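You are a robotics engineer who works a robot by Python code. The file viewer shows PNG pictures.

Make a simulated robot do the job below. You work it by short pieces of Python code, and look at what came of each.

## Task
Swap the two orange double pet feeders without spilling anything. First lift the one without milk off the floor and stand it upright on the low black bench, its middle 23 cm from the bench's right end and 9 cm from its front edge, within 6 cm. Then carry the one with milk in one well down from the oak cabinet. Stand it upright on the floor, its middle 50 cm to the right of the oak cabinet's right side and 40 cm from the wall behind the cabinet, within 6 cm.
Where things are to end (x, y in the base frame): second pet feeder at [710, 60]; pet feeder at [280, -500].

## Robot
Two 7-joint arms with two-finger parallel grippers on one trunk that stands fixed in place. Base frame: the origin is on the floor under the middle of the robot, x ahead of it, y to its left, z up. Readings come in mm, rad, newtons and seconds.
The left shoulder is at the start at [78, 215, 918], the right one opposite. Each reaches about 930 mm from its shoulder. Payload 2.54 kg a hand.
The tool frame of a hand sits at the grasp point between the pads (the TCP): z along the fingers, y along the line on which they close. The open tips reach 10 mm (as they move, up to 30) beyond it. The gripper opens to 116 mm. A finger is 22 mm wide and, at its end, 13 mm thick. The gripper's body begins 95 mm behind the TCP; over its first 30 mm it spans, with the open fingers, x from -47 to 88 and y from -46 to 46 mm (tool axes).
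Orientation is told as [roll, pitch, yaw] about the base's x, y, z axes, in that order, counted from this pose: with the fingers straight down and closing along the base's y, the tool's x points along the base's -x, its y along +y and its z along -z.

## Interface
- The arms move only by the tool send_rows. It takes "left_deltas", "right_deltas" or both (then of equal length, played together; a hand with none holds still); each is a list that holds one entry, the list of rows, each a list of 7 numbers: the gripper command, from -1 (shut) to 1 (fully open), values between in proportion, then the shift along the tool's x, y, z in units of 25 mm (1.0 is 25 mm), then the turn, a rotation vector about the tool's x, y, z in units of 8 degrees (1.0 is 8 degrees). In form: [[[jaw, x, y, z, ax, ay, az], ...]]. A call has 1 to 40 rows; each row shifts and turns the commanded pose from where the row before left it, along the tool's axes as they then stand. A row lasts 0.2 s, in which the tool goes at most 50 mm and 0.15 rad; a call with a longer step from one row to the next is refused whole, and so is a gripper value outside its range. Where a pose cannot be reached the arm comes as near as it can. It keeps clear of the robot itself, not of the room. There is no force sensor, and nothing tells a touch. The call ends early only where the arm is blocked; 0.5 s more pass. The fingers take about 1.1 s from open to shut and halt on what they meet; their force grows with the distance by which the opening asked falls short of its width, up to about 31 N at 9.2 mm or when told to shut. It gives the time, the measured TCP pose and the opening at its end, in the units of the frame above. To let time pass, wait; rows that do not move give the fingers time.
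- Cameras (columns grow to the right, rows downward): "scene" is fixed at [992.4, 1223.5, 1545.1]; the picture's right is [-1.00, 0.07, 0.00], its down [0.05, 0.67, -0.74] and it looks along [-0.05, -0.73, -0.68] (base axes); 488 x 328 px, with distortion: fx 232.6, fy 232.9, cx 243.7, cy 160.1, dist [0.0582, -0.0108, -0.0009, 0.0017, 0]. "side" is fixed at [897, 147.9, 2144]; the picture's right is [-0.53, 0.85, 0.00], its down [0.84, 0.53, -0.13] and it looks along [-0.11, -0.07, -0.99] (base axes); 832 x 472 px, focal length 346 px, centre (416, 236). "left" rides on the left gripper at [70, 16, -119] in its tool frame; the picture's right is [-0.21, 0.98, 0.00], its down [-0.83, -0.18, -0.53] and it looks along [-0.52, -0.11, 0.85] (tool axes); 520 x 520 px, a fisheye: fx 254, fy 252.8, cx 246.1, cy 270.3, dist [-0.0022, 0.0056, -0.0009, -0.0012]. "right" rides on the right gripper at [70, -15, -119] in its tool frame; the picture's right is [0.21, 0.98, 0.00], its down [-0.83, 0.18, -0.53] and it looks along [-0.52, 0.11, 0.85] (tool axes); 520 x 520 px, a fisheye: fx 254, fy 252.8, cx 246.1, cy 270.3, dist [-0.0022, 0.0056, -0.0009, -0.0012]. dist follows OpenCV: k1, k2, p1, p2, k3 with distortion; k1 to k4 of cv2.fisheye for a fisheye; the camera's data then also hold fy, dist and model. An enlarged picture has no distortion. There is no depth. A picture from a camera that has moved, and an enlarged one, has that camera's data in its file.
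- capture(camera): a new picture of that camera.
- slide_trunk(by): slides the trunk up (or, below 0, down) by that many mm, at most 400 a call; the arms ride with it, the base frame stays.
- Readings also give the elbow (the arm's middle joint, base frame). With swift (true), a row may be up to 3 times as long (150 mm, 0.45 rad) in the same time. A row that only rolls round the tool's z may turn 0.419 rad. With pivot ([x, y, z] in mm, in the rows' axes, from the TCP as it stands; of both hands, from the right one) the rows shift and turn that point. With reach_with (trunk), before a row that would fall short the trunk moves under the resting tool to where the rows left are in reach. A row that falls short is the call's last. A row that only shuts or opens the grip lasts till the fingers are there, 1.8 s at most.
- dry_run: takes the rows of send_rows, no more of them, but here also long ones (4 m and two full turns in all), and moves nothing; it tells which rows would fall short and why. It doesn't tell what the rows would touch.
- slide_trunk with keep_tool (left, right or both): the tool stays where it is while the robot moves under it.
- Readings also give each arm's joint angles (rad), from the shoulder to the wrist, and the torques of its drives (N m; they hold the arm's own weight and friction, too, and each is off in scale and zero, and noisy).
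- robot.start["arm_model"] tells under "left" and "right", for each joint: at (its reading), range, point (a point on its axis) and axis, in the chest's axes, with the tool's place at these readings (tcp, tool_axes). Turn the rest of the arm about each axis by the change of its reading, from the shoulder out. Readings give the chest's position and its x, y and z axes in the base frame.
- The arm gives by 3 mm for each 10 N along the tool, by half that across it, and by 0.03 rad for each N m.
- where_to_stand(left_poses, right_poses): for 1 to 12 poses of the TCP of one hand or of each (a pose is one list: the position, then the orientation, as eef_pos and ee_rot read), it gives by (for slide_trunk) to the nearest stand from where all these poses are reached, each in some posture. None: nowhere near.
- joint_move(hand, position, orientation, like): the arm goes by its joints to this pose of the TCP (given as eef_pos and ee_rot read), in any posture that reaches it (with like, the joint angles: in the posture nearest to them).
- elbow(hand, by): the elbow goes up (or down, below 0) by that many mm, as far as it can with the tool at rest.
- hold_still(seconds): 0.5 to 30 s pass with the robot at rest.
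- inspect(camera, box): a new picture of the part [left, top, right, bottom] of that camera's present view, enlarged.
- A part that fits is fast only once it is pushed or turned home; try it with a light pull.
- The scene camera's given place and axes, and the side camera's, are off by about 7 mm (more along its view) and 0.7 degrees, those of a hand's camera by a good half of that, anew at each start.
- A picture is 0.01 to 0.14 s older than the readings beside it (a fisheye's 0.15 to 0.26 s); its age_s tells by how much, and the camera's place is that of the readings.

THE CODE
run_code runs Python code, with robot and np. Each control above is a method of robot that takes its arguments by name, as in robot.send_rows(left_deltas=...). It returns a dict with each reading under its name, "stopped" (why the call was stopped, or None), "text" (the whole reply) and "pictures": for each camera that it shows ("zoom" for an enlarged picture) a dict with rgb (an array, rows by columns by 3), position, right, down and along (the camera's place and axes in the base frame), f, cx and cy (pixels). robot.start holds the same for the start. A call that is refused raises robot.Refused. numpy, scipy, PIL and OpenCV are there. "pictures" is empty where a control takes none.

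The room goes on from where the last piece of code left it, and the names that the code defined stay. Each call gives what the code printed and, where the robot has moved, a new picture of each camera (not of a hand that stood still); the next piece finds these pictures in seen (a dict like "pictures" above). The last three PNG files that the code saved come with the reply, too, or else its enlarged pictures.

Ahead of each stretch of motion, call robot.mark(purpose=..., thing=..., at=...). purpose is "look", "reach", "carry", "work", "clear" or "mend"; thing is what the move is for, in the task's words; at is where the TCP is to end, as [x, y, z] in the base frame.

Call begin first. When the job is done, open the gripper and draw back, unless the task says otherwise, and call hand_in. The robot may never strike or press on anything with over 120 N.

Request:
begin()

```text
The code runs in /workdir/runs/start0.
t: 0.0
left_eef_pos: [480.8, -20.5, 1069.4]
left_ee_rot: [0.0, -0.001, -0.001]
left_finger_gap: 116.0
left_joint angles: [2.293, 0.15, -1.496, 1.117, 2.183, -2.011, 1.136]
left_joint torques: [14.81, 3.0, 5.01, -4.3, -0.07, -0.04, 0.09]
left_elbow: [339.4, 246.0, 1148.3]
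right_eef_pos: [435.8, -473.3, 1121.7]
right_ee_rot: [0.0, -0.002, -0.001]
right_finger_gap: 115.9
right_joint angles: [-0.147, 2.513, 0.26, 1.018, 2.417, -2.011, -0.145]
right_joint torques: [9.85, 9.63, 4.2, -5.38, 0.03, -0.01, -0.01]
right_elbow: [141.3, -414.9, 1197.6]
trunk travel left (down, up): [-155.0, 134.0]
chest position: [49.4, 0.5, 918.1]
chest axes: [[1.0, 0.0002, 0.0], [-0.0002, 1.0, 0.0], [0.0, 0.0, 1.0]]
at 0 s; pictures: scene, right, left, side
```

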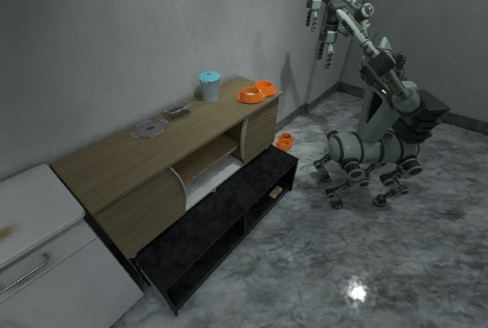

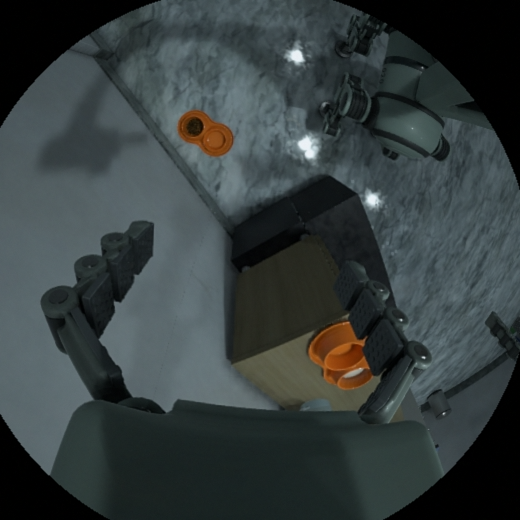

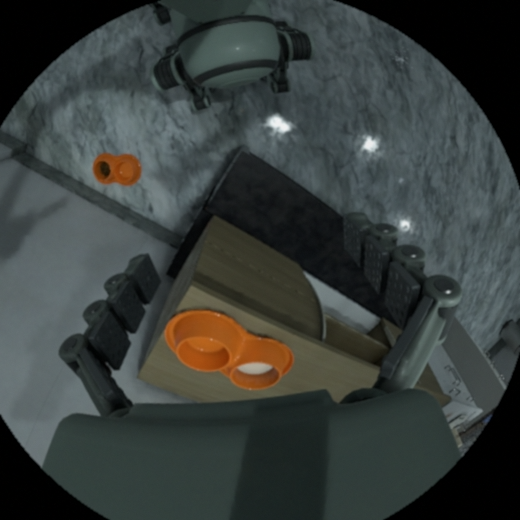

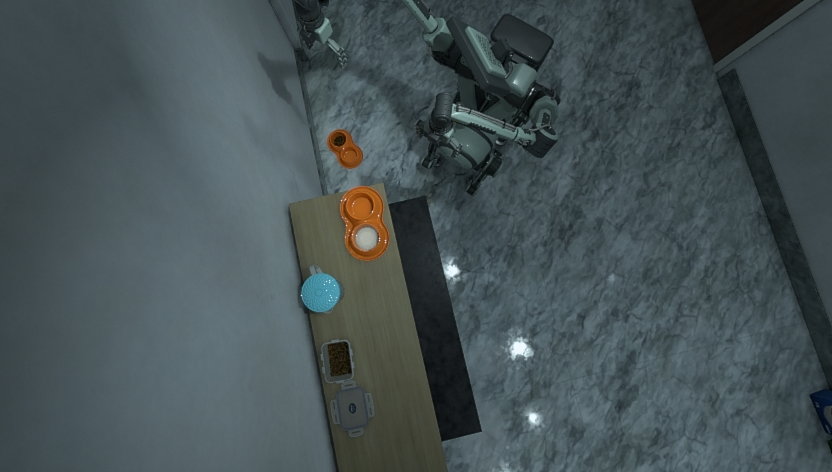

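```python
import json, pprint
from PIL import Image
s=robot.start
print(s.keys())
pprint.pprint(s['arm_model'])
for k,v in s['pictures'].items():
    print(k,{a:b for a,b in v.items() if a!='rgb'})
print({k:v for k,v in s.items() if k not in('pictures','arm_model','text')})
z1=robot.inspect(camera='side',box=[310,115,380,185])
z2=robot.inspect(camera='side',box=[320,175,420,275])
z3=robot.inspect(camera='scene',box=[225,65,315,170])
for z in (z1,z2,z3):
    print({a:b for a,b in z['pictures']['zoom'].items() if a!='rgb'}, z['pictures']['zoom']['rgb'].shape)
```

```text
dict_keys(['stopped', 'text', 't', 'left_eef_pos', 'left_ee_rot', 'left_finger_gap', 'left_joint angles', 'left_joint torques', 'left_elbow', 'right_eef_pos', 'right_ee_rot', 'right_finger_gap', 'right_joint angles', 'right_joint torques', 'right_elbow', 'trunk travel left (down, up)', 'chest position', 'chest axes', 'pictures', 'arm_model'])
{'left': {'at': [2.29389,
                 0.14975,
                 -1.49662,
                 1.11701,
                 2.18376,
                 -2.0101,
                 1.13638],
          'axis': [[0.0, -1.0, 0.0],
                   [-0.6617, 0.0, 0.7498],
                   [-0.7414, -0.1491, -0.6543],
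                   [0.6682, -0.0733, -0.7404],
                   [-0.3811, 0.8209, -0.4252],
                   [-0.907, -0.4211, 0.0001],
                   [0.0001, 0.0, 1.0]],
          'point': [[30.0, 150.6, 0.0],
                    [30.0, 215.0, 0.0],
                    [107.8, 230.7, 68.7],
                    [290.7, 247.5, 232.1],
                    [345.0, 169.5, 288.8],
                    [433.1, -20.3, 387.1],
                    [433.1, -20.3, 332.1]],
          'range': [[-1.15192, 2.96706],
                    [-0.40143, 2.56563],
                    [-2.56563, 2.56563],
                    [0.03491, 2.51327],
                    [-2.86234, 2.86234],
                    [-2.00713, 2.00713],
                    [-3.00197, 3.00197]],
          'slides': [False, False, False, False, False, False, False],
          'tcp': [433.1, -20.3, 152.1],
          'tool_axes': [[-1.0, -0.0002, 0.0001],
                        [-0.0002, 1.0, 0.0],
                        [-0.0001, 0.0, -1.0]]},
 'right': {'at': [-0.14748,
                  2.5131,
                  0.25953,
                  1.01823,
                  2.41676,
                  -2.0101,
                  -0.14539],
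           'axis': [[0.0, -1.0, 0.0],
                    [-0.9891, 0.0, 0.1469],
                    [0.1188, -0.588, 0.8001],
                    [-0.1703, 0.7818, 0.5998],
                    [0.895, -0.1319, 0.4261],
                    [-0.1458, -0.9893, 0.0],
                    [0.0009, -0.0002, -1.0]],
           'point': [[30.0, -150.6, 0.0],
                     [30.0, -215.0, 0.0],
                     [42.5, -276.7, 84.0],
                     [91.2, -416.6, 280.2],
                     [180.3, -443.2, 340.1],
                     [387.2, -473.7, 438.6],
                     [387.3, -473.7, 383.6]],
           'range': [[-1.15192, 2.96706],
                     [-0.40143, 2.56563],
                     [-2.56563, 2.56563],
                     [0.03491, 2.51327],
                     [-2.86234, 2.86234],
                     [-2.00713, 2.00713],
                     [-3.00197, 3.00197]],
           'slides': [False, False, False, False, False, False, False],
           'tcp': [387.4, -473.7, 203.6],
           'tool_axes': [[-1.0, 0.001, -0.0009],
                         [0.001, 1.0, -0.0002],
                         [0.0009, -0.0002, -1.0]]}}
scene {'position': array([ 992.4, 1223.5, 1545.1]), 'right': array([-0.9974,  0.0718,  0.    ]), 'down': array([ 0.0486,  0.6747, -0.7365]), 'along': array([-0.0529, -0.7346, -0.6765]), 'f': 232.6, 'cx': 243.7, 'cy': 160.1, 'fy': 232.9, 'dist': array([ 0.0582, -0.0108, -0.0009,  0.0017,  0.    ]), 'model': 'radial', 'age_s': 0.096}
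right {'position': array([ 364.5, -489.6, 1241. ]), 'right': array([-2.137e-01,  9.769e-01, -3.000e-04]), 'down': array([0.8258, 0.1809, 0.5341]), 'along': array([ 0.5218,  0.1139, -0.8454]), 'f': 254.0, 'cx': 246.1, 'cy': 270.3, 'fy': 252.8, 'dist': array([-0.0022,  0.0056, -0.0009, -0.0012]), 'model': 'fisheye', 'age_s': 0.214}
left {'position': array([ 411.5,   -4.1, 1187.5]), 'right': array([2.153e-01, 9.766e-01, 3.000e-04]), 'down': array([ 0.8258, -0.1822,  0.5338]), 'along': array([ 0.5214, -0.1146, -0.8456]), 'f': 254.0, 'cx': 246.1, 'cy': 270.3, 'fy': 252.8, 'dist': array([-0.0022,  0.0056, -0.0009, -0.0012]), 'model': 'fisheye', 'age_s': 0.217}
side {'position': array([ 897. ,  147.9, 2144. ]), 'right': array([-0.5339,  0.8455,  0.    ]), 'down': array([ 0.8387,  0.5296, -0.127 ]), 'along': array([-0.1074, -0.0678, -0.9919]), 'f': 345.8, 'cx': 416.0, 'cy': 236.0, 'age_s': 0.09}
{'stopped': None, 't': 0.0, 'left_eef_pos': [480.8, -20.5, 1069.4], 'left_ee_rot': [0.0, -0.001, -0.001], 'left_finger_gap': 116.0, 'left_joint angles': [2.293, 0.15, -1.496, 1.117, 2.183, -2.011, 1.136], 'left_joint torques': [14.81, 3.0, 5.01, -4.3, -0.07, -0.04, 0.09], 'left_elbow': [339.4, 246.0, 1148.3], 'right_eef_pos': [435.8, -473.3, 1121.7], 'right_ee_rot': [0.0, -0.002, -0.001], 'right_finger_gap': 115.9, 'right_joint angles': [-0.147, 2.513, 0.26, 1.018, 2.417, -2.011, -0.145], 'right_joint torques': [9.85, 9.63, 4.2, -5.38, 0.03, -0.01, -0.01], 'right_elbow': [141.3, -414.9, 1197.6], 'trunk travel left (down, up)': [-155.0, 134.0], 'chest position': [49.4, 0.5, 918.1], 'chest axes': [[1.0, 0.0002, 0.0], [-0.0002, 1.0, 0.0], [0.0, 0.0, 1.0]]}
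{'position': array([ 897. ,  147.9, 2144. ]), 'right': array([-0.5339,  0.8455,  0.    ]), 'down': array([ 0.8387,  0.5296, -0.127 ]), 'along': array([-0.1074, -0.0678, -0.9919]), 'f': 2331.5, 'cx': 894.7, 'cy': 815.9, 'age_s': 0.09} (472, 832, 3)
{'position': array([ 897. ,  147.9, 2144. ]), 'right': array([-0.5339,  0.8455,  0.    ]), 'down': array([ 0.8387,  0.5296, -0.127 ]), 'along': array([-0.1074, -0.0678, -0.9919]), 'f': 1632.1, 'cx': 633.1, 'cy': 287.9, 'age_s': 0.09} (472, 832, 3)
{'position': array([ 992.4, 1223.5, 1545.1]), 'right': array([-0.9974,  0.0718,  0.    ]), 'down': array([ 0.0486,  0.6747, -0.7365]), 'along': array([-0.0529, -0.7346, -0.6765]), 'f': 733.0, 'cx': 161.8, 'cy': 296.2, 'age_s': 0.096} (327, 488, 3)
at 0 s; pictures: 002_zoom.png, 003_zoom.png, 004_zoom.png
```

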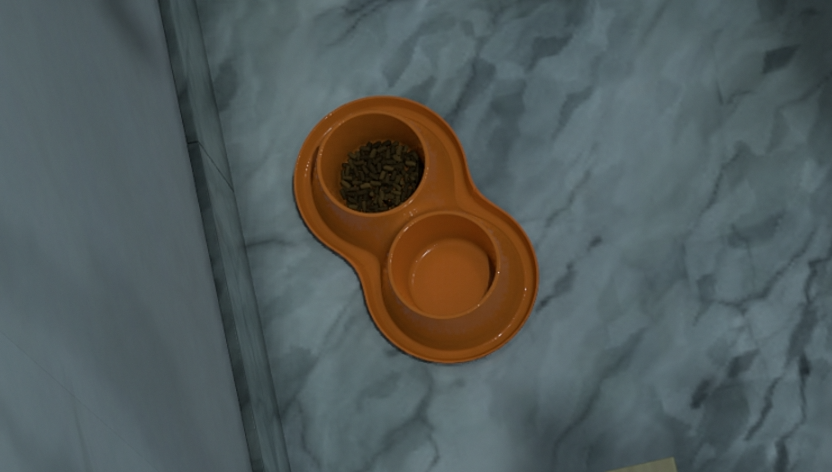

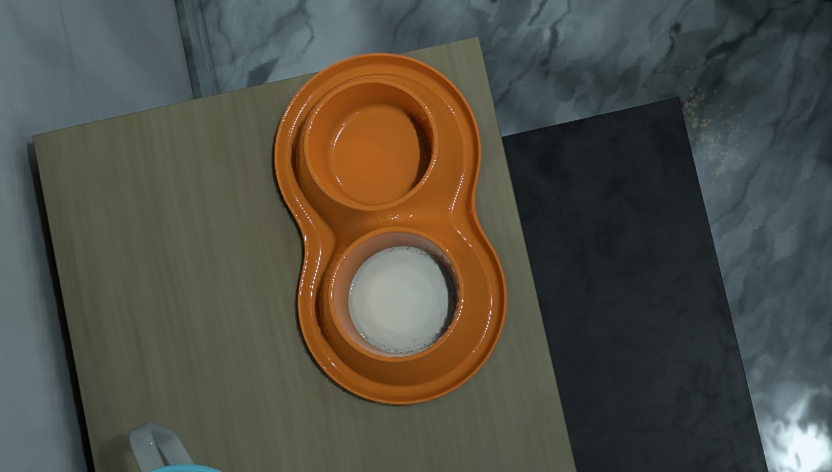

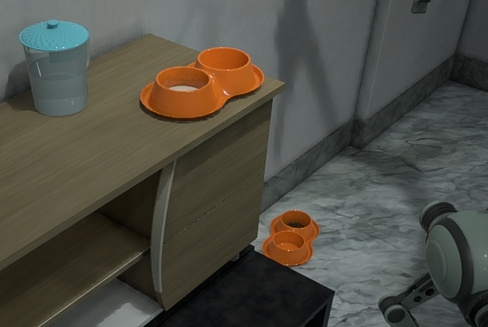

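```python
import cv2
from scipy.spatial.transform import Rotation as Rot
from scipy.optimize import least_squares
def ray(c,u,v):
    fy=c.get('fy',c['f'])
    x=(u-c['cx'])/c['f']; y=(v-c['cy'])/fy
    m=c.get('model')
    if m=='fisheye' and 'dist' in c:
        td=np.hypot(x,y); th=td; k=c['dist']
        for i in range(20):
            th=td/(1+k[0]*th**2+k[1]*th**4+k[2]*th**6+k[3]*th**8)
        d=np.array([x/td*np.sin(th),y/td*np.sin(th),np.cos(th)]) if td>1e-9 else np.array([0,0,1.])
    elif 'dist' in c and m=='radial':
        K=np.array([[c['f'],0,c['cx']],[0,fy,c['cy']],[0,0,1]])
        p=cv2.undistortPoints(np.array([[[u,v]]],float),K,np.array(c['dist']))[0,0]
        d=np.array([p[0],p[1],1.])
    else: d=np.array([x,y,1.])
    w=d[0]*np.array(c['right'])+d[1]*np.array(c['down'])+d[2]*np.array(c['along'])
    return np.array(c['position'],float),w/np.linalg.norm(w)
def onz(c,u,v,z):
    p,d=ray(c,u,v); return p+d*(z-p[2])/d[2]
def proj(c,P):
    P=np.atleast_2d(P)-np.array(c['position'])
    X=P@np.array(c['right']);Y=P@np.array(c['down']);Z=P@np.array(c['along'])
    fy=c.get('fy',c['f']); m=c.get('model')
    if m=='fisheye' and 'dist' in c:
        r=np.hypot(X,Y); th=np.arctan2(r,Z);k=c['dist']
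        td=th*(1+k[0]*th**2+k[1]*th**4+k[2]*th**6+k[3]*th**8)
        x=X/r*td;y=Y/r*td
    elif m=='radial' and 'dist' in c:
        x=X/Z;y=Y/Z;k1,k2,p1,p2,k3=c['dist'];r2=x*x+y*y;g=1+k1*r2+k2*r2**2+k3*r2**3
        x,y=x*g+2*p1*x*y+p2*(r2+2*x*x), y*g+p1*(r2+2*y*y)+2*p2*x*y
    else: x=X/Z;y=Y/Z
    return np.stack([c['f']*x+c['cx'],fy*y+c['cy']],1)
def tri(obs):
    A=np.zeros((3,3));b=np.zeros(3);rs=[]
    for c,u,v in obs:
        p,d=ray(c,u,v);M=np.eye(3)-np.outer(d,d);A+=M;b+=M@p;rs.append((p,M))
    P=np.linalg.solve(A,b)
    return P,[round(float(np.linalg.norm(M@(P-p))),1) for p,M in rs]
def zoom(cam,box):
    return robot.inspect(camera=cam,box=box)['pictures']['zoom']
def save(c,name,scale=1,gain=1):
    im=Image.fromarray(np.clip(c['rgb'].astype(float)*gain,0,255).astype(np.uint8))
    if scale!=1: im=im.resize((int(im.width*scale),int(im.height*scale)),Image.LANCZOS)
    im.save(name)
Zs_f=z1['pictures']['zoom'];Zs_m=z2['pictures']['zoom'];Zc=z3['pictures']['zoom']
Zc_m=zoom('scene',[230,72,286,110]); Zc_f=zoom('scene',[262,126,310,158]); Zl_m=zoom('left',[155,280,305,420])
save(Zc_m,'a.png',2);save(Zc_f,'b.png',2);save(Zl_m,'c.png',2)
```

```text
at 0 s; pictures: a.png, b.png, c.png
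```

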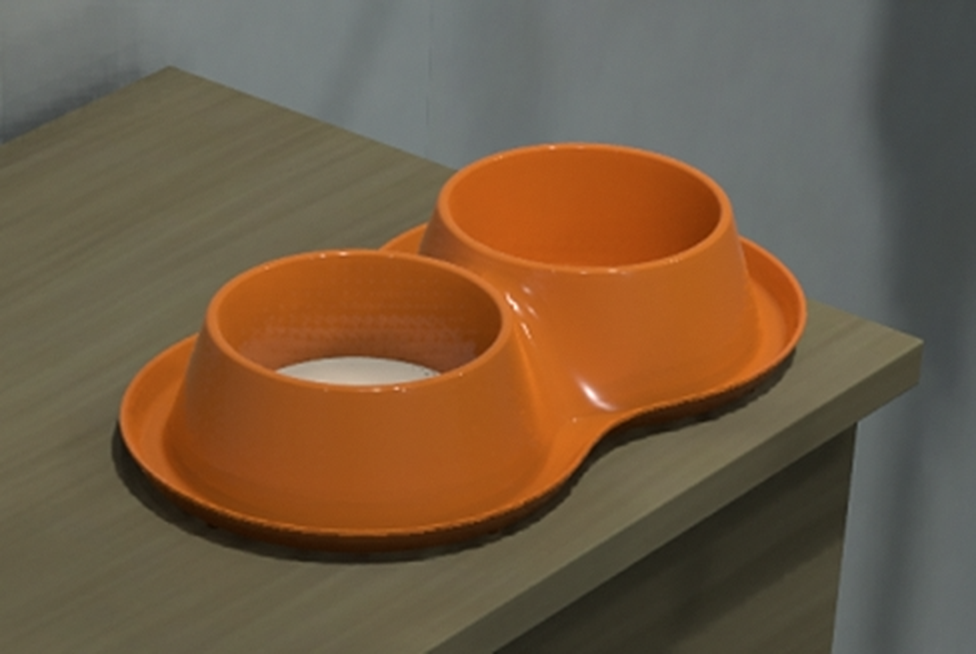

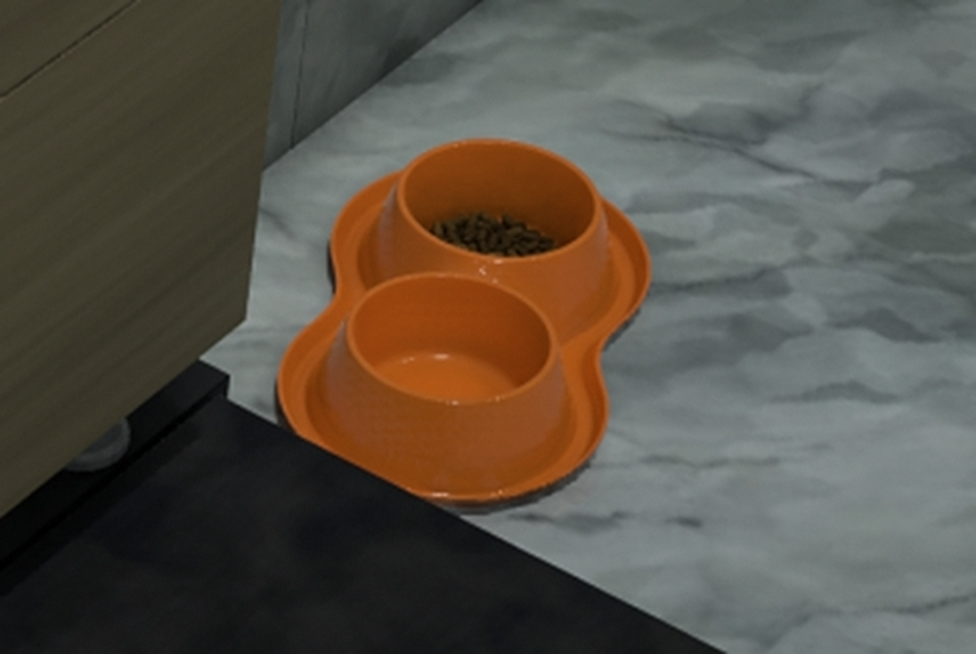

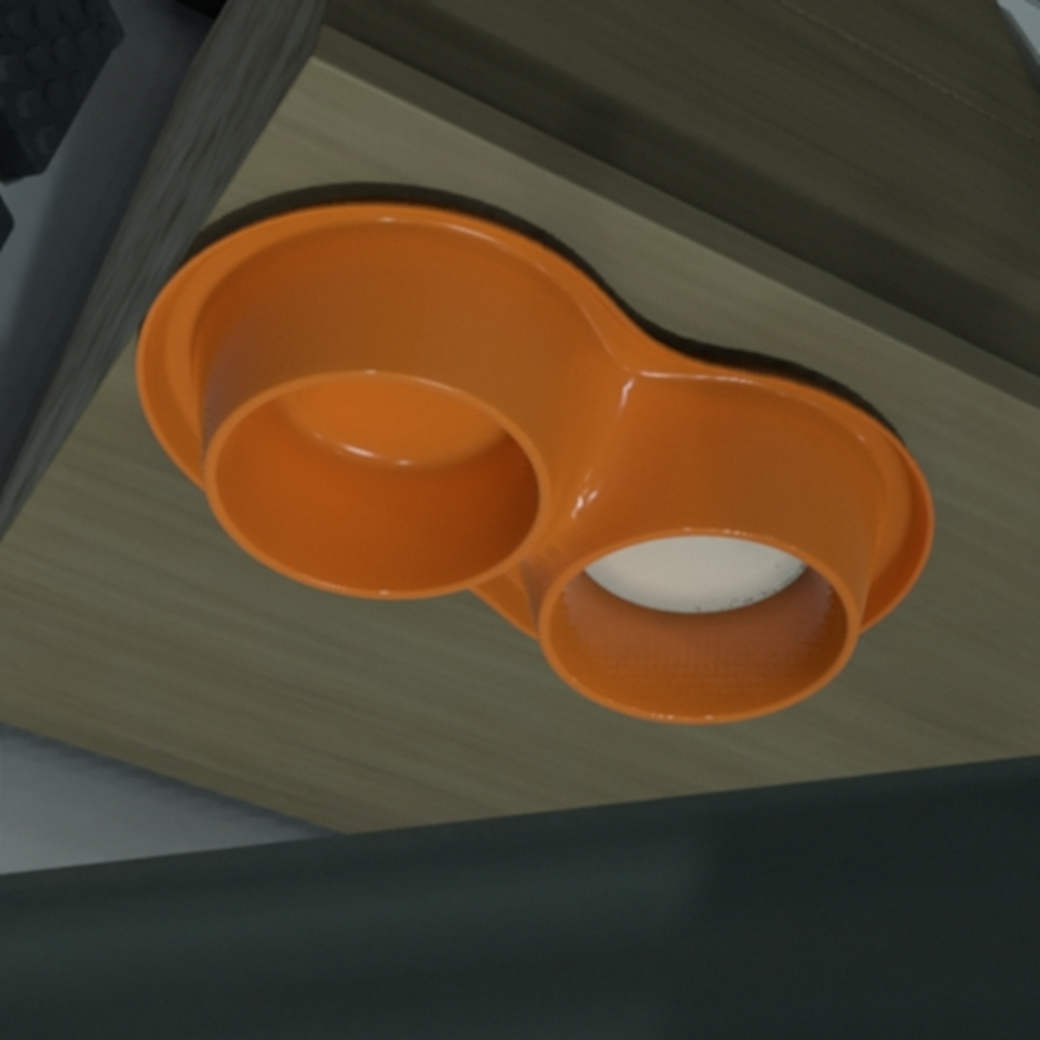

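```python
np.set_printoptions(precision=1,suppress=True)
print('empty',tri([(Zs_m,370.5,143),(Zc_m,585.5/2,208/2),(Zl_m,378/2,485/2)]))
print('milk',tri([(Zs_m,396.5,294),(Zc_m,360/2,321/2),(Zl_m,699/2,626/2)]))
print('cab corner',tri([(Zs_m,479,37),(Zc_m,922/2,342/2),(Zl_m,312/2,57/2)]))
print('cab back corner',tri([(Zs_m,33,135),(Zc_m,168/2,66/2)]))
print('floor kib',tri([(Zs_f,371,163),(Zc_f,500/2,200/2)]))
print('floor empty',tri([(Zs_f,444,264),(Zc_f,452/2,337/2)]))
print('bench corner',tri([(Zs_m,680,97),(Zc,334,291)]))
Zr_f=zoom('right',[165,95,245,175]);Zl_f=zoom('left',[80,135,150,205]);Zr_m=zoom('right',[290,300,400,410])
save(Zr_f,'a.png',2);save(Zl_f,'b.png',2);save(Zr_m,'c.png',2)
```

```text
empty (array([ 768.7, -169.5,  892.8]), [6.4, 7.5, 9.2])
milk (array([857.9, -86.7, 893.5]), [5.9, 6.6, 8.8])
cab corner (array([ 641.9, -155.5,  844.2]), [7.1, 6.5, 8.7])
cab back corner (array([ 907.2, -415.6,  854. ]), [3.4, 3.4])
floor kib (array([ 404.5, -735.4,   61.2]), [8.2, 8.2])
floor empty (array([ 451.2, -623.2,   61.8]), [6.9, 6.9])
bench corner (array([492. , -43.1, 368.3]), [3.6, 3.6])
at 0 s; pictures: a.png, b.png, c.png
```

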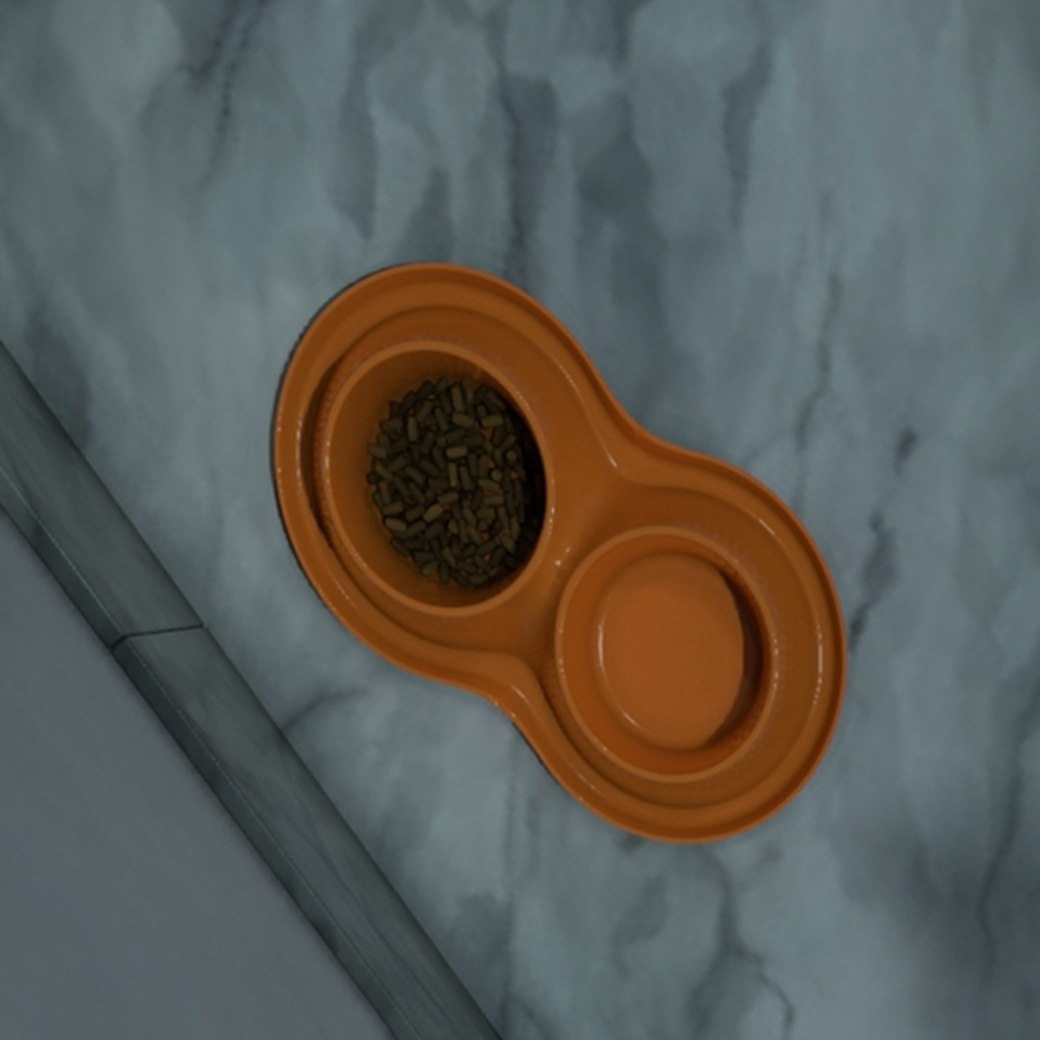

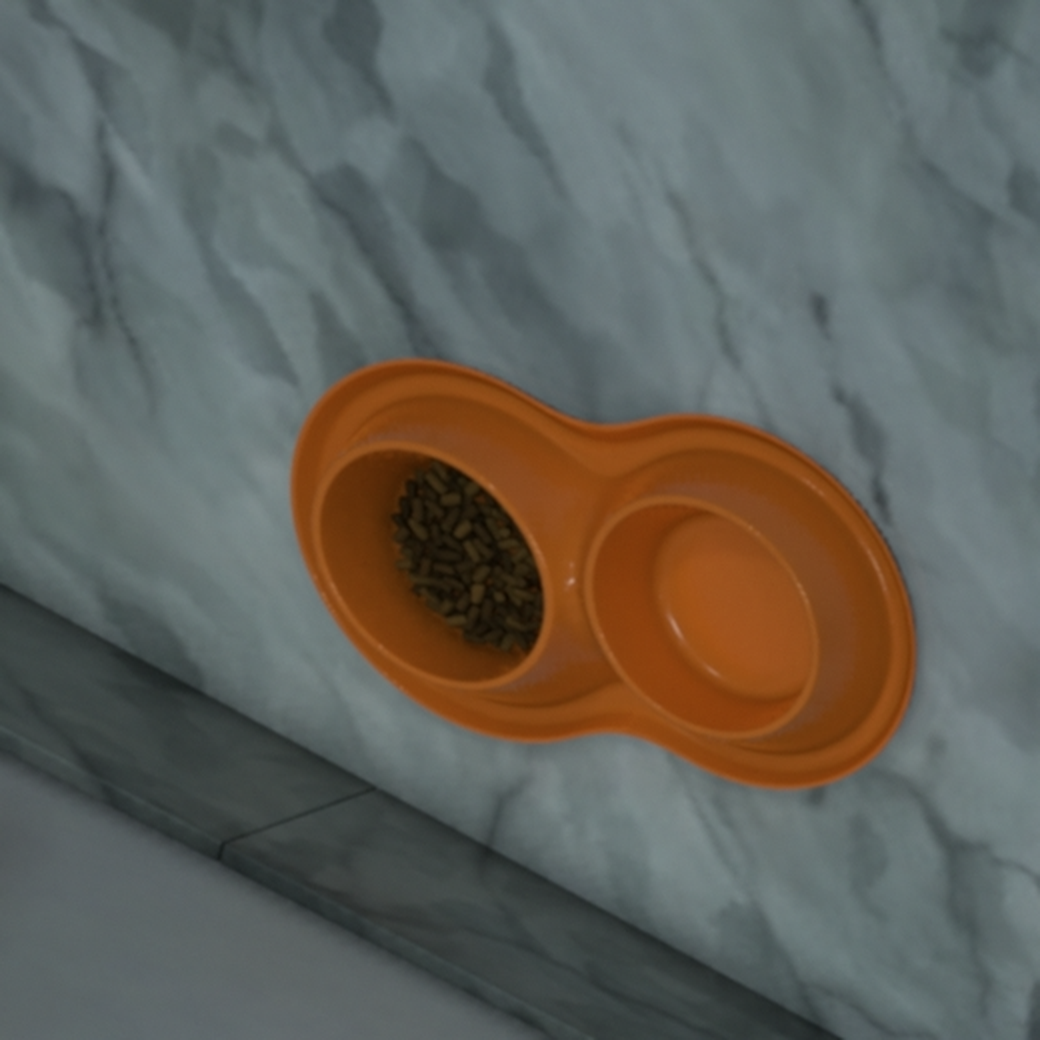

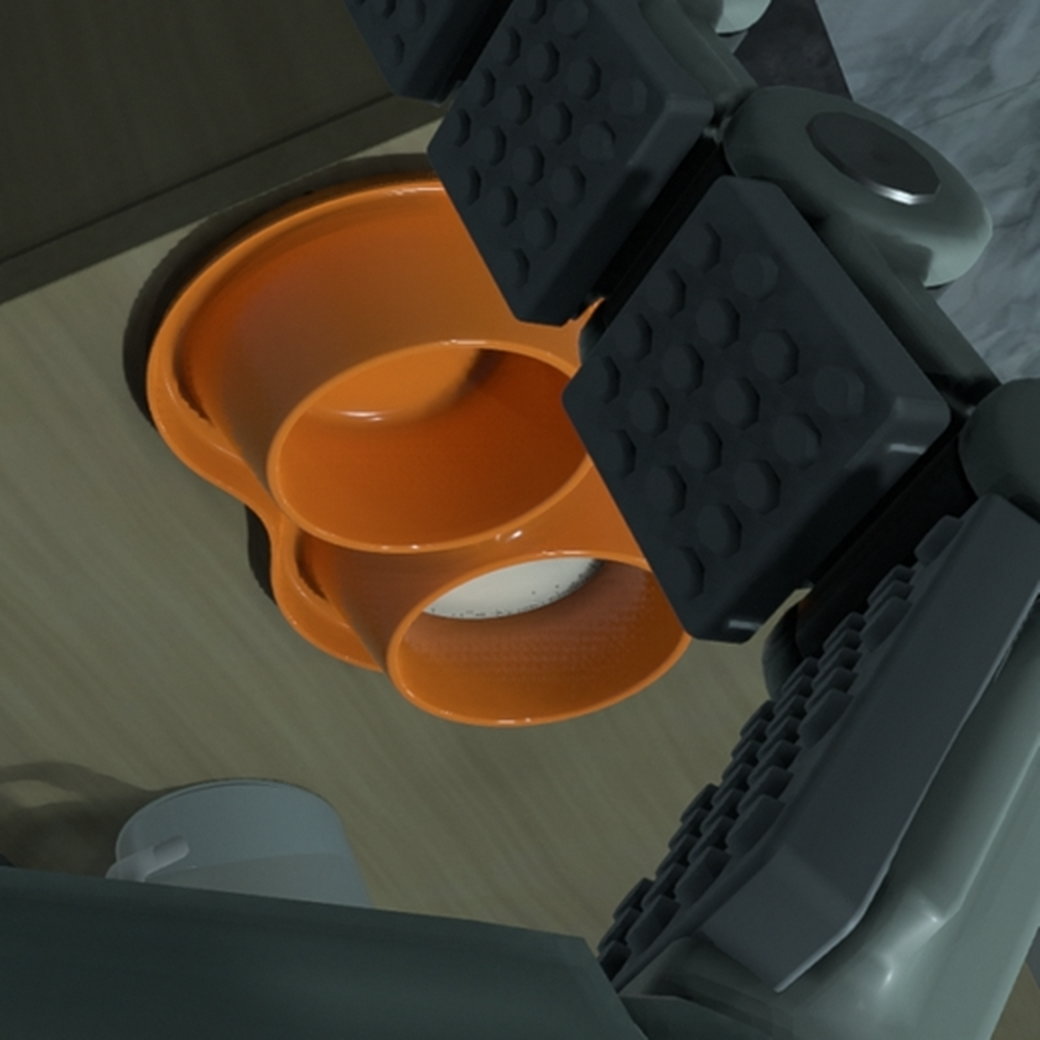

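```python
print('floor kib',tri([(Zs_f,371,163),(Zc_f,500/2,200/2),(Zr_f,437/2,478/2),(Zl_f,432/2,566/2)]))
print('floor empty',tri([(Zs_f,444,264),(Zc_f,452/2,337/2),(Zr_f,667/2,654/2),(Zl_f,704/2,617/2)]))
print('floor kib',tri([(Zr_f,437/2,478/2),(Zl_f,432/2,566/2)]))
print('floor empty',tri([(Zr_f,667/2,654/2),(Zl_f,704/2,617/2)]))
print('seam', tri([(Zr_f,203/2,627/2),(Zl_f,375/2,789/2),(Zs_f,232,190)]))
print('seam top', tri([(Zr_f,111/2,649/2),(Zl_f,219/2,859/2),(Zs_f,188,143)]))
print('empty',tri([(Zr_m,437/2,447/2),(Zl_m,378/2,485/2)]))
print('milk',tri([(Zr_m,541/2,638/2),(Zl_m,699/2,626/2)]))
Zl_b=zoom('left',[150,130,330,310]);Zr_b=zoom('right',[215,160,395,380]);Zs_b=zoom('side',[280,170,500,460])
save(Zl_b,'a.png',2,2);save(Zr_b,'b.png',2,2);save(Zs_b,'c.png',2,1.5)
```

```text
floor kib (array([ 401. , -727.6,   59. ]), [14.8, 7.4, 2.5, 14.1])
floor empty (array([ 447.4, -615.7,   59.9]), [13.7, 6.6, 2.2, 14.0])
floor kib (array([ 397.1, -730.6,   31.7]), [3.3, 3.3])
floor empty (array([ 444.5, -616.9,   32.3]), [3.2, 3.2])
seam (array([ 486.4, -857.4,  -21.9]), [8.0, 7.1, 12.0])
seam top (array([ 492.4, -864.1,   95.1]), [7.7, 6.5, 10.2])
empty (array([ 762.8, -162.3,  891.4]), [2.4, 2.4])
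milk (array([852.1, -80.6, 891.7]), [2.1, 2.1])
at 0 s; pictures: a.png, b.png, c.png
```

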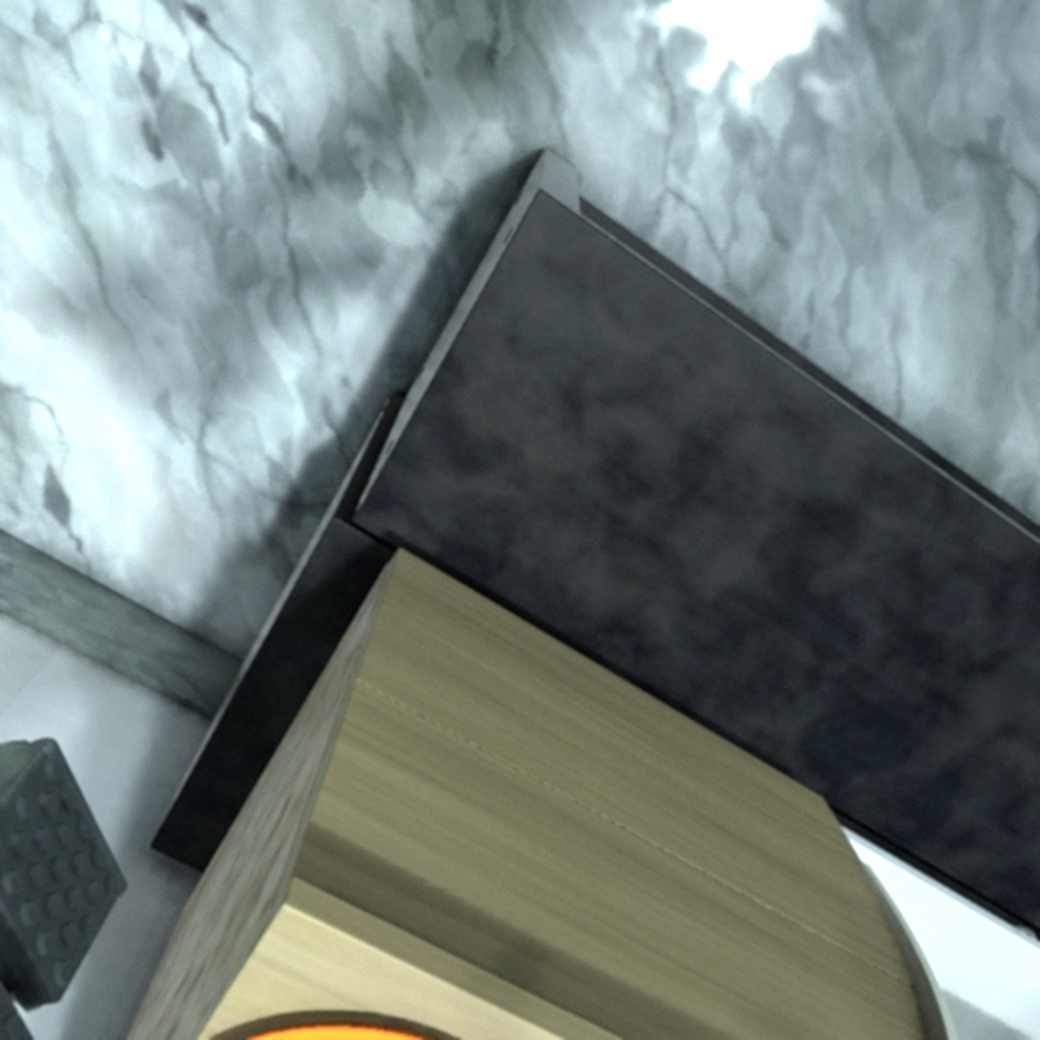

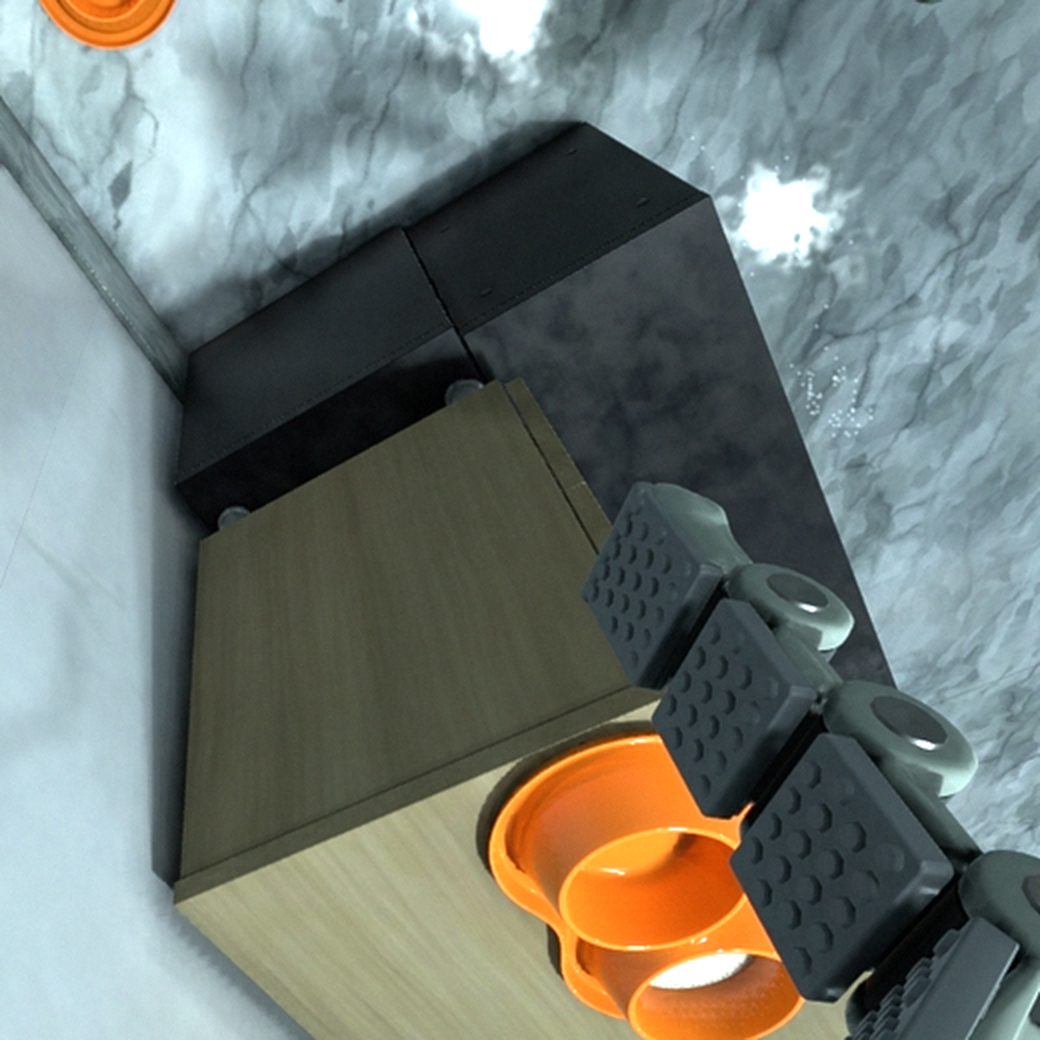

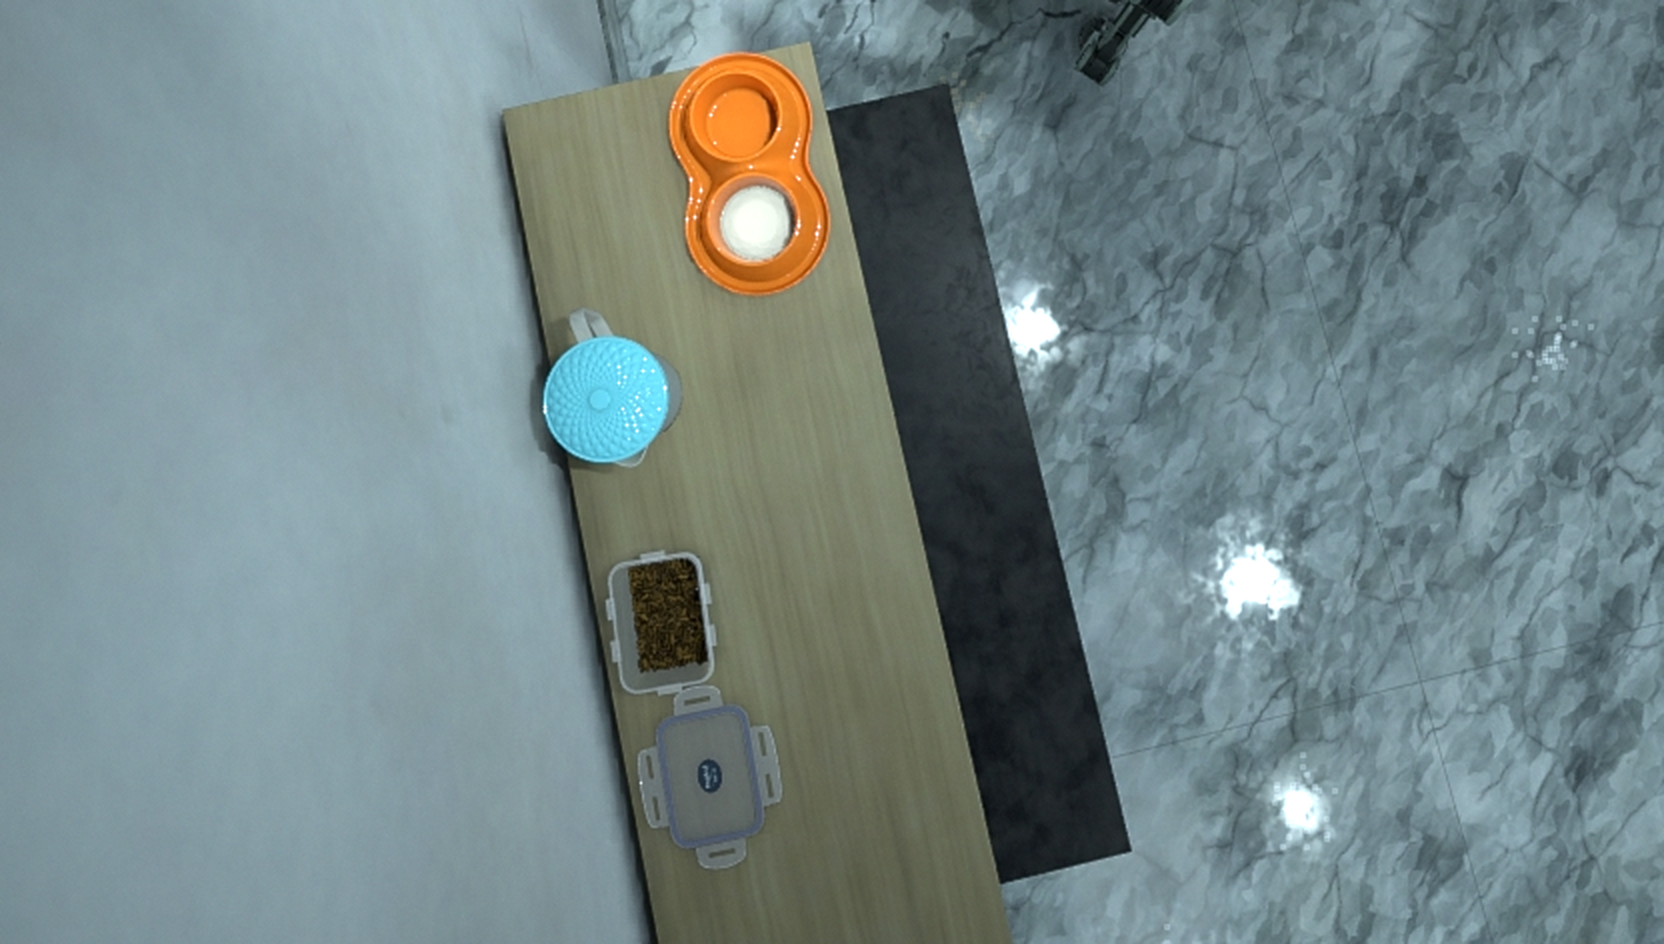

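```python
obs={
'fk':[('side',Zs_f,371,163),('scene',Zc_f,250,100),('right',Zr_f,437/2,478/2),('left',Zl_f,432/2,566/2)],
'fe':[('side',Zs_f,444,264),('scene',Zc_f,226,337/2),('right',Zr_f,667/2,654/2),('left',Zl_f,704/2,617/2)],
'seam0':[('right',Zr_f,203/2,627/2),('left',Zl_f,375/2,789/2),('side',Zs_f,232,190)],
'seam1':[('right',Zr_f,111/2,649/2),('left',Zl_f,219/2,859/2),('side',Zs_f,188,143)],
'me':[('side',Zs_m,370.5,143),('scene',Zc_m,585.5/2,205/2),('left',Zl_m,378/2,489/2),('right',Zr_m,437/2,450/2)],
'mm':[('side',Zs_m,396.5,294),('scene',Zc_m,360/2,318/2),('left',Zl_m,699/2,629/2),('right',Zr_m,541/2,641/2)],
'cc':[('side',Zs_m,479,37),('scene',Zc_m,922/2,342/2),('left',Zl_m,312/2,57/2)],
'cb':[('side',Zs_m,33,135),('scene',Zc_m,84,33),('right',Zr_b,174/2,904/2)],
'bc':[('side',Zs_m,680,97),('scene',Zc,334,291),('left',Zl_b,541/2,190/2),('right',Zr_b,711/2,196/2)],
'bc0':[('left',Zl_b,546/2,149/2),('right',Zr_b,585/2,121/2)],
'bb':[('left',Zl_b,354/2,514/2),('right',Zr_b,464/2,336/2),('scene',Zc_f,226/2,398/2)],
's2f':[('left',Zl_b,335/2,517/2),('right',Zr_b,455/2,327/2),('scene',Zc_f,229/2,376/2)],
's2b':[('left',Zl_b,151/2,846/2),('right',Zr_b,175/2,486/2)],
'door':[('left',Zl_b,400/2,548/2),('right',Zr_b,522/2,379/2),('scene',Zc_f,245/2,320/2)],
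}
cams=['side','scene','left','right']
def corr(c,p):
    R=Rot.from_rotvec(p[3:6]).as_matrix(); d=dict(c)
    d['position']=np.array(c['position'])+p[:3]
    for k in('right','down','along'): d[k]=R@np.array(c[k])
    return d
names=list(obs)
x0=np.concatenate([np.zeros(24)]+[tri([o[1:] for o in obs[n]])[0] for n in names])
def res(x):
    r=[];P={n:x[24+3*i:27+3*i] for i,n in enumerate(names)}
    for i,cn in enumerate(cams):
        s=(5,np.radians(.5)) if i<2 else (2.5,np.radians(.3))
        r+=list(x[6*i:6*i+3]/s[0])+list(x[6*i+3:6*i+6]/s[1])
    for n in names:
        for cn,c,u,v in obs[n]:
            i=cams.index(cn);p,d=ray(corr(c,x[6*i:6*i+6]),u,v)
            r+=list(np.cross(d,P[n]-p)/1.2)
    r+=[P['seam0'][2]/1,P['bc0'][2]/2,P['fk'][2]-P['fe'][2],P['me'][2]-P['mm'][2],P['cc'][2]-P['cb'][2],(P['me'][2]-P['cc'][2]-P['fk'][2]),P['bc'][2]-P['bb'][2],P['s2f'][2]-P['s2b'][2]]
    r+=list((P['bc'][:2]-P['bc0'][:2])/1.5)
    return np.array(r)
sol=least_squares(res,x0,x_scale='jac',loss='soft_l1')
X=sol.x;P={n:X[24+3*i:27+3*i] for i,n in enumerate(names)}
CC={cn:X[6*i:6*i+6] for i,cn in enumerate(cams)}
for n in names: print(n,P[n],tri([(corr(c,CC[cn]),u,v) for cn,c,u,v in obs[n]])[1])
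for cn in cams: print(cn,CC[cn][:3],np.degrees(CC[cn][3:]).round(2).tolist())
S=lambda c:corr(c,CC['side'])
print('bench far',onz(S(Zs_b),1131/2,851/2,P['bc'][2]))
print('cab front far',onz(S(Zs_b),1013/2,940/2,P['cc'][2]))
print('jug',onz(S(Zs_b),600/2,400/2,P['cc'][2]+200), onz(S(Zs_b),585/2,310/2,P['cc'][2]+170))
print('rim r',np.linalg.norm(onz(S(Zs_m),304,143,P['me'][2])-onz(S(Zs_m),438,143,P['me'][2]))/2)
print('tray r',np.linalg.norm(onz(S(Zs_m),274,155,P['cc'][2]+12)-onz(S(Zs_m),481,155,P['cc'][2]+12))/2)
print('len',np.linalg.norm(onz(S(Zs_m),372,53,P['cc'][2]+12)-onz(S(Zs_m),412,404,P['cc'][2]+12)))
print('floor rim r',np.linalg.norm(onz(S(Zs_f),387,264,P['fe'][2])-onz(S(Zs_f),501,264,P['fe'][2]))/2)
```

```text
fk [ 396.3 -727.7   49.6] [1.4, 0.9, 0.4, 0.2]
fe [ 443.3 -615.9   49.4] [0.5, 0.6, 0.5, 0.7]
seam0 [ 481.5 -845.3    0.4] [0.3, 0.8, 0.9]
seam1 [ 487.4 -848.8  121.7] [0.4, 0.3, 0.3]
me [ 765.9 -164.8  891.9] [0.8, 0.3, 0.2, 0.5]
mm [855.2 -82.8 892. ] [0.3, 0.2, 0.4, 0.3]
cc [ 639.7 -151.4  841.8] [0.5, 0.2, 0.5]
cb [ 901.8 -413.9  841.5] [0.5, 0.9, 0.4]
bc [486.3 -34.4 360.5] [1.1, 1.8, 0.4, 0.4]
bc0 [487.  -35.2   0.3] [1.0, 1.0]
bb [ 652.8 -202.6  360. ] [1.9, 2.5, 0.6]
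s2f [ 649.4 -215.   359.9] [0.8, 0.8, 0.1]
s2b [ 875.7 -442.4  359.7] [0.1, 0.1]
door [ 658.5 -162.5  430.9] [1.1, 1.2, 0.8]
side [-3.5  0.6 -0. ] [0.26, 0.15, -0.25]
scene [-2.6  0.9 -3.1] [0.28, 0.0, 0.06]
left [ 1.8 -0.2  2.5] [-0.24, -0.01, 0.02]
right [-0.2 -0.2 -0.8] [-0.03, 0.13, -0.26]
bench far [1336.5  813.7  360.5]
cab front far [1361.8  572.1  841.8]
jug [1086.1  -84.7 1041.8] [1025.5 -153.7 1011.8]
rim r 52.320355674163466
tray r 83.20838890846248
len 286.8755088539369
floor rim r 53.12053322031533
at 0 s; pictures: none, as the robot has not moved
```

```python
L=lambda c:corr(c,CC['left']); Rr=lambda c:corr(c,CC['right']); Sc=lambda c:corr(c,CC['scene'])
def circ(c,r,z,n=200):
    a=np.linspace(0,2*np.pi,n); return np.stack([c[0]+r*np.cos(a),c[1]+r*np.sin(a),np.full(n,z)],1)
def fitc(cen,pts):
    def f(x): return [np.linalg.norm(onz(c,u,v,x[1])[:2]-cen[:2])-x[0] for c,u,v in pts]
    s=least_squares(f,[42,cen[2]-30]); return s.x,s.fun
print('milk',fitc(P['mm'],[(L(Zl_m),700/2,613/2),(L(Zl_m),586/2,571/2),(L(Zl_m),805/2,567/2),(Rr(Zr_m),470/2,620/2),(Rr(Zr_m),598/2,565/2),(Sc(Zc_m),350/2,356/2),(Sc(Zc_m),278/2,371/2),(Sc(Zc_m),440/2,373/2),(S(Zs_m),349,299),(S(Zs_m),398,246)]))
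print('bottom',fitc(P['me'],[(L(Zl_m),410/2,466/2),(L(Zl_m),283/2,405/2),(L(Zl_m),500/2,435/2),(Rr(Zr_m),370/2,419/2),(S(Zs_m),329,152),(S(Zs_m),375,105)]))
print('inner rim',fitc(P['me'],[(L(Zl_m),385/2,591/2),(L(Zl_m),215/2,475/2),(L(Zl_m),540/2,495/2),(L(Zl_m),372/2,378/2),(Sc(Zc_m),450/2,205/2),(Sc(Zc_m),721/2,210/2),(Sc(Zc_m),585/2,266/2),(Sc(Zc_m),585/2,149/2)]))
print('kib',fitc(P['fk'],[(L(Zl_f),392/2,525/2),(L(Zl_f),440/2,615/2),(L(Zl_f),500/2,650/2),(Rr(Zr_f),370/2,470/2),(Rr(Zr_f),445/2,379/2),(Rr(Zr_f),470/2,586/2),(Sc(Zc_f),490/2,215/2),(Sc(Zc_f),550/2,242/2)]))
R0=np.diag([-1.,1,-1])
def RT(rpy): return Rot.from_euler('xyz',rpy).as_matrix()@R0
def rpy(R): return Rot.from_matrix(R@R0).as_euler('xyz')
def ori(yaw,tilt,roll=0): return RT(np.radians([roll,-tilt,yaw]))
Fm=(P['fk']+P['fe'])/2; Mm=(P['me']+P['mm'])/2
aF=np.degrees(np.arctan2(*(P['fe']-P['fk'])[1::-1]));aM=np.degrees(np.arctan2(*(P['mm']-P['me'])[1::-1]))
print(Fm,aF,Mm,aM, ori(aF-90,30)[:,2]*100)
for tilt in (0,10,15,20,25,30,35,40):
    R=ori(aF-90,tilt); tcp=Fm+[0,0,-17]-28*R[:,2]
    a=robot.where_to_stand(right_poses=[list(tcp)+list(rpy(R))])
    R=ori(aM-90,tilt); tcp2=Mm+[0,0,-17]-28*R[:,2]
    b=robot.where_to_stand(right_poses=[list(tcp2)+list(rpy(R))])
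    print(tilt,tcp,a['text'],'|',tcp2,b['text'])
```

```text
milk (array([ 42.9, 856.3]), array([ 1.6,  0.5,  0.4,  0.9, -3.3,  0.4, -0.7, -0.1,  0.1,  0.4]))
bottom (array([ 41.1, 849. ]), array([ 1.3, -0.1,  0.8, -1.5, -0.2, -0.3]))
inner rim (array([ 48.9, 892.1]), array([ 1.2,  0.2,  0.7,  0.2, -0.2,  0.1, -0.7, -1.4]))
kib (array([40.7,  7.9]), array([-0.3, -1. ,  2. , -0.8, -1.3,  1.6,  1.4, -1.6]))
[ 419.8 -671.8   49.5] 67.21819150187312 [ 810.6 -123.8  892. ] 42.54305135706135 [ 46.1 -19.4 -86.6]
0 [ 419.8 -671.8   60.5] by: None | [ 810.6 -123.8  903. ] by: None
10 [ 415.3 -669.9   60.1] by: None | [ 807.3 -120.2  902.6] by: None
15 [ 413.1 -669.    59.5] by: None | [ 805.7 -118.5  902. ] by: None
20 [ 411.  -668.1   58.8] by: None | [ 804.1 -116.7  901.3] by: None
25 [ 408.9 -667.2   57.9] by: None | [ 802.6 -115.1  900.4] by: None
30 [ 406.9 -666.4   56.8] by: None | [ 801.1 -113.5  899.2] by: None
35 [ 405.  -665.6   55.4] by: None | [ 799.7 -112.   897.9] by: None
40 [ 403.2 -664.8   54. ] by: None | [ 798.4 -110.5  896.4] by: None
at 0 s; pictures: scene, side
```

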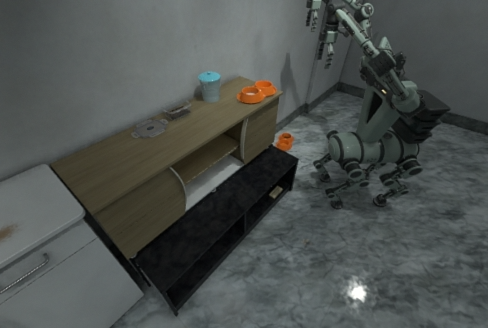

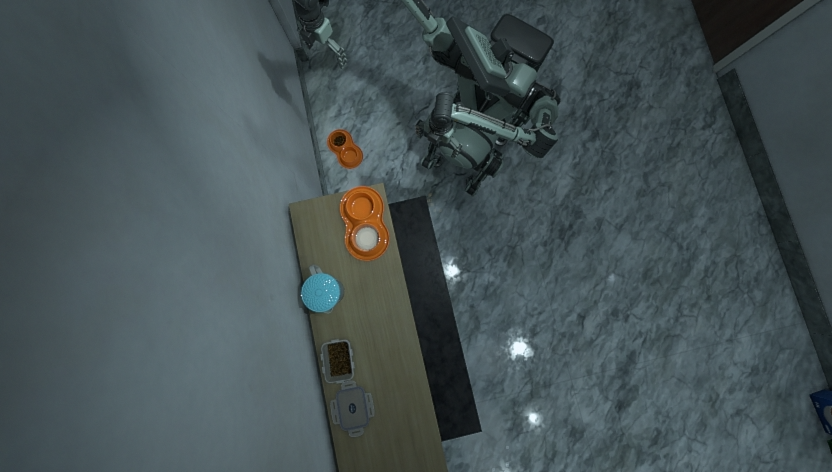

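```python
AM=s['arm_model']['right'] if isinstance(s,dict) else robot.start['arm_model']['right']
AM=robot.start['arm_model']['right']
def fk(q,chest,AM=AM):
    T=np.eye(4);pts=[]
    for i in range(7):
        a=np.array(AM['axis'][i]);a=a/np.linalg.norm(a);p=np.array(AM['point'][i])
        pts.append(T[:3,:3]@p+T[:3,3]+chest)
        R=Rot.from_rotvec(a*(q[i]-AM['at'][i])).as_matrix();M=np.eye(4);M[:3,:3]=R;M[:3,3]=p-R@p
        T=T@M
    return T[:3,:3]@np.array(AM['tcp'])+T[:3,3]+chest, T[:3,:3]@np.array(AM['tool_axes']).T, np.array(pts)
st=robot.start
print(fk(st['right_joint angles'],np.array(st['chest position'])))
def wts(p,R,hand='right'):
    return robot.where_to_stand(**{hand+'_poses':[list(map(float,p))+list(map(float,rpy(R)))]})['text']
print(wts(st['right_eef_pos'],R0), wts([280,-500,60],R0), wts([400,-215,600],R0))
for x in (600,650,680,700,720,740,760,780): print(x,wts([x,-215,750],R0))
for d in (300,400,450,470,490,510,530): print(d,wts([79+d*.6,-215-d*.8,60],ori(-23,0)))
```

```text
(array([ 436.5, -473.1, 1122. ]), array([[-1.,  0.,  0.],
       [ 0.,  1.,  0.],
       [-0.,  0., -1.]]), array([[  79.4, -150.1,  918.1],
       [  79.4, -214.5,  918.1],
       [  91.9, -276.2, 1002.1],
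       [ 140.5, -416.1, 1198.3],
       [ 229.5, -442.7, 1258.3],
       [ 436.3, -473.2, 1357. ],
       [ 436.4, -473.2, 1302. ]]))
by: 100.0 by: -100.0 by: 0.0
600 by: 0.0
650 by: 0.0
680 by: 0.0
700 by: 0.0
720 by: 0.0
740 by: None
760 by: None
780 by: None
300 by: -100.0
400 by: None
450 by: None
470 by: None
490 by: None
510 by: None
530 by: None
at 0 s; pictures: scene, side
```

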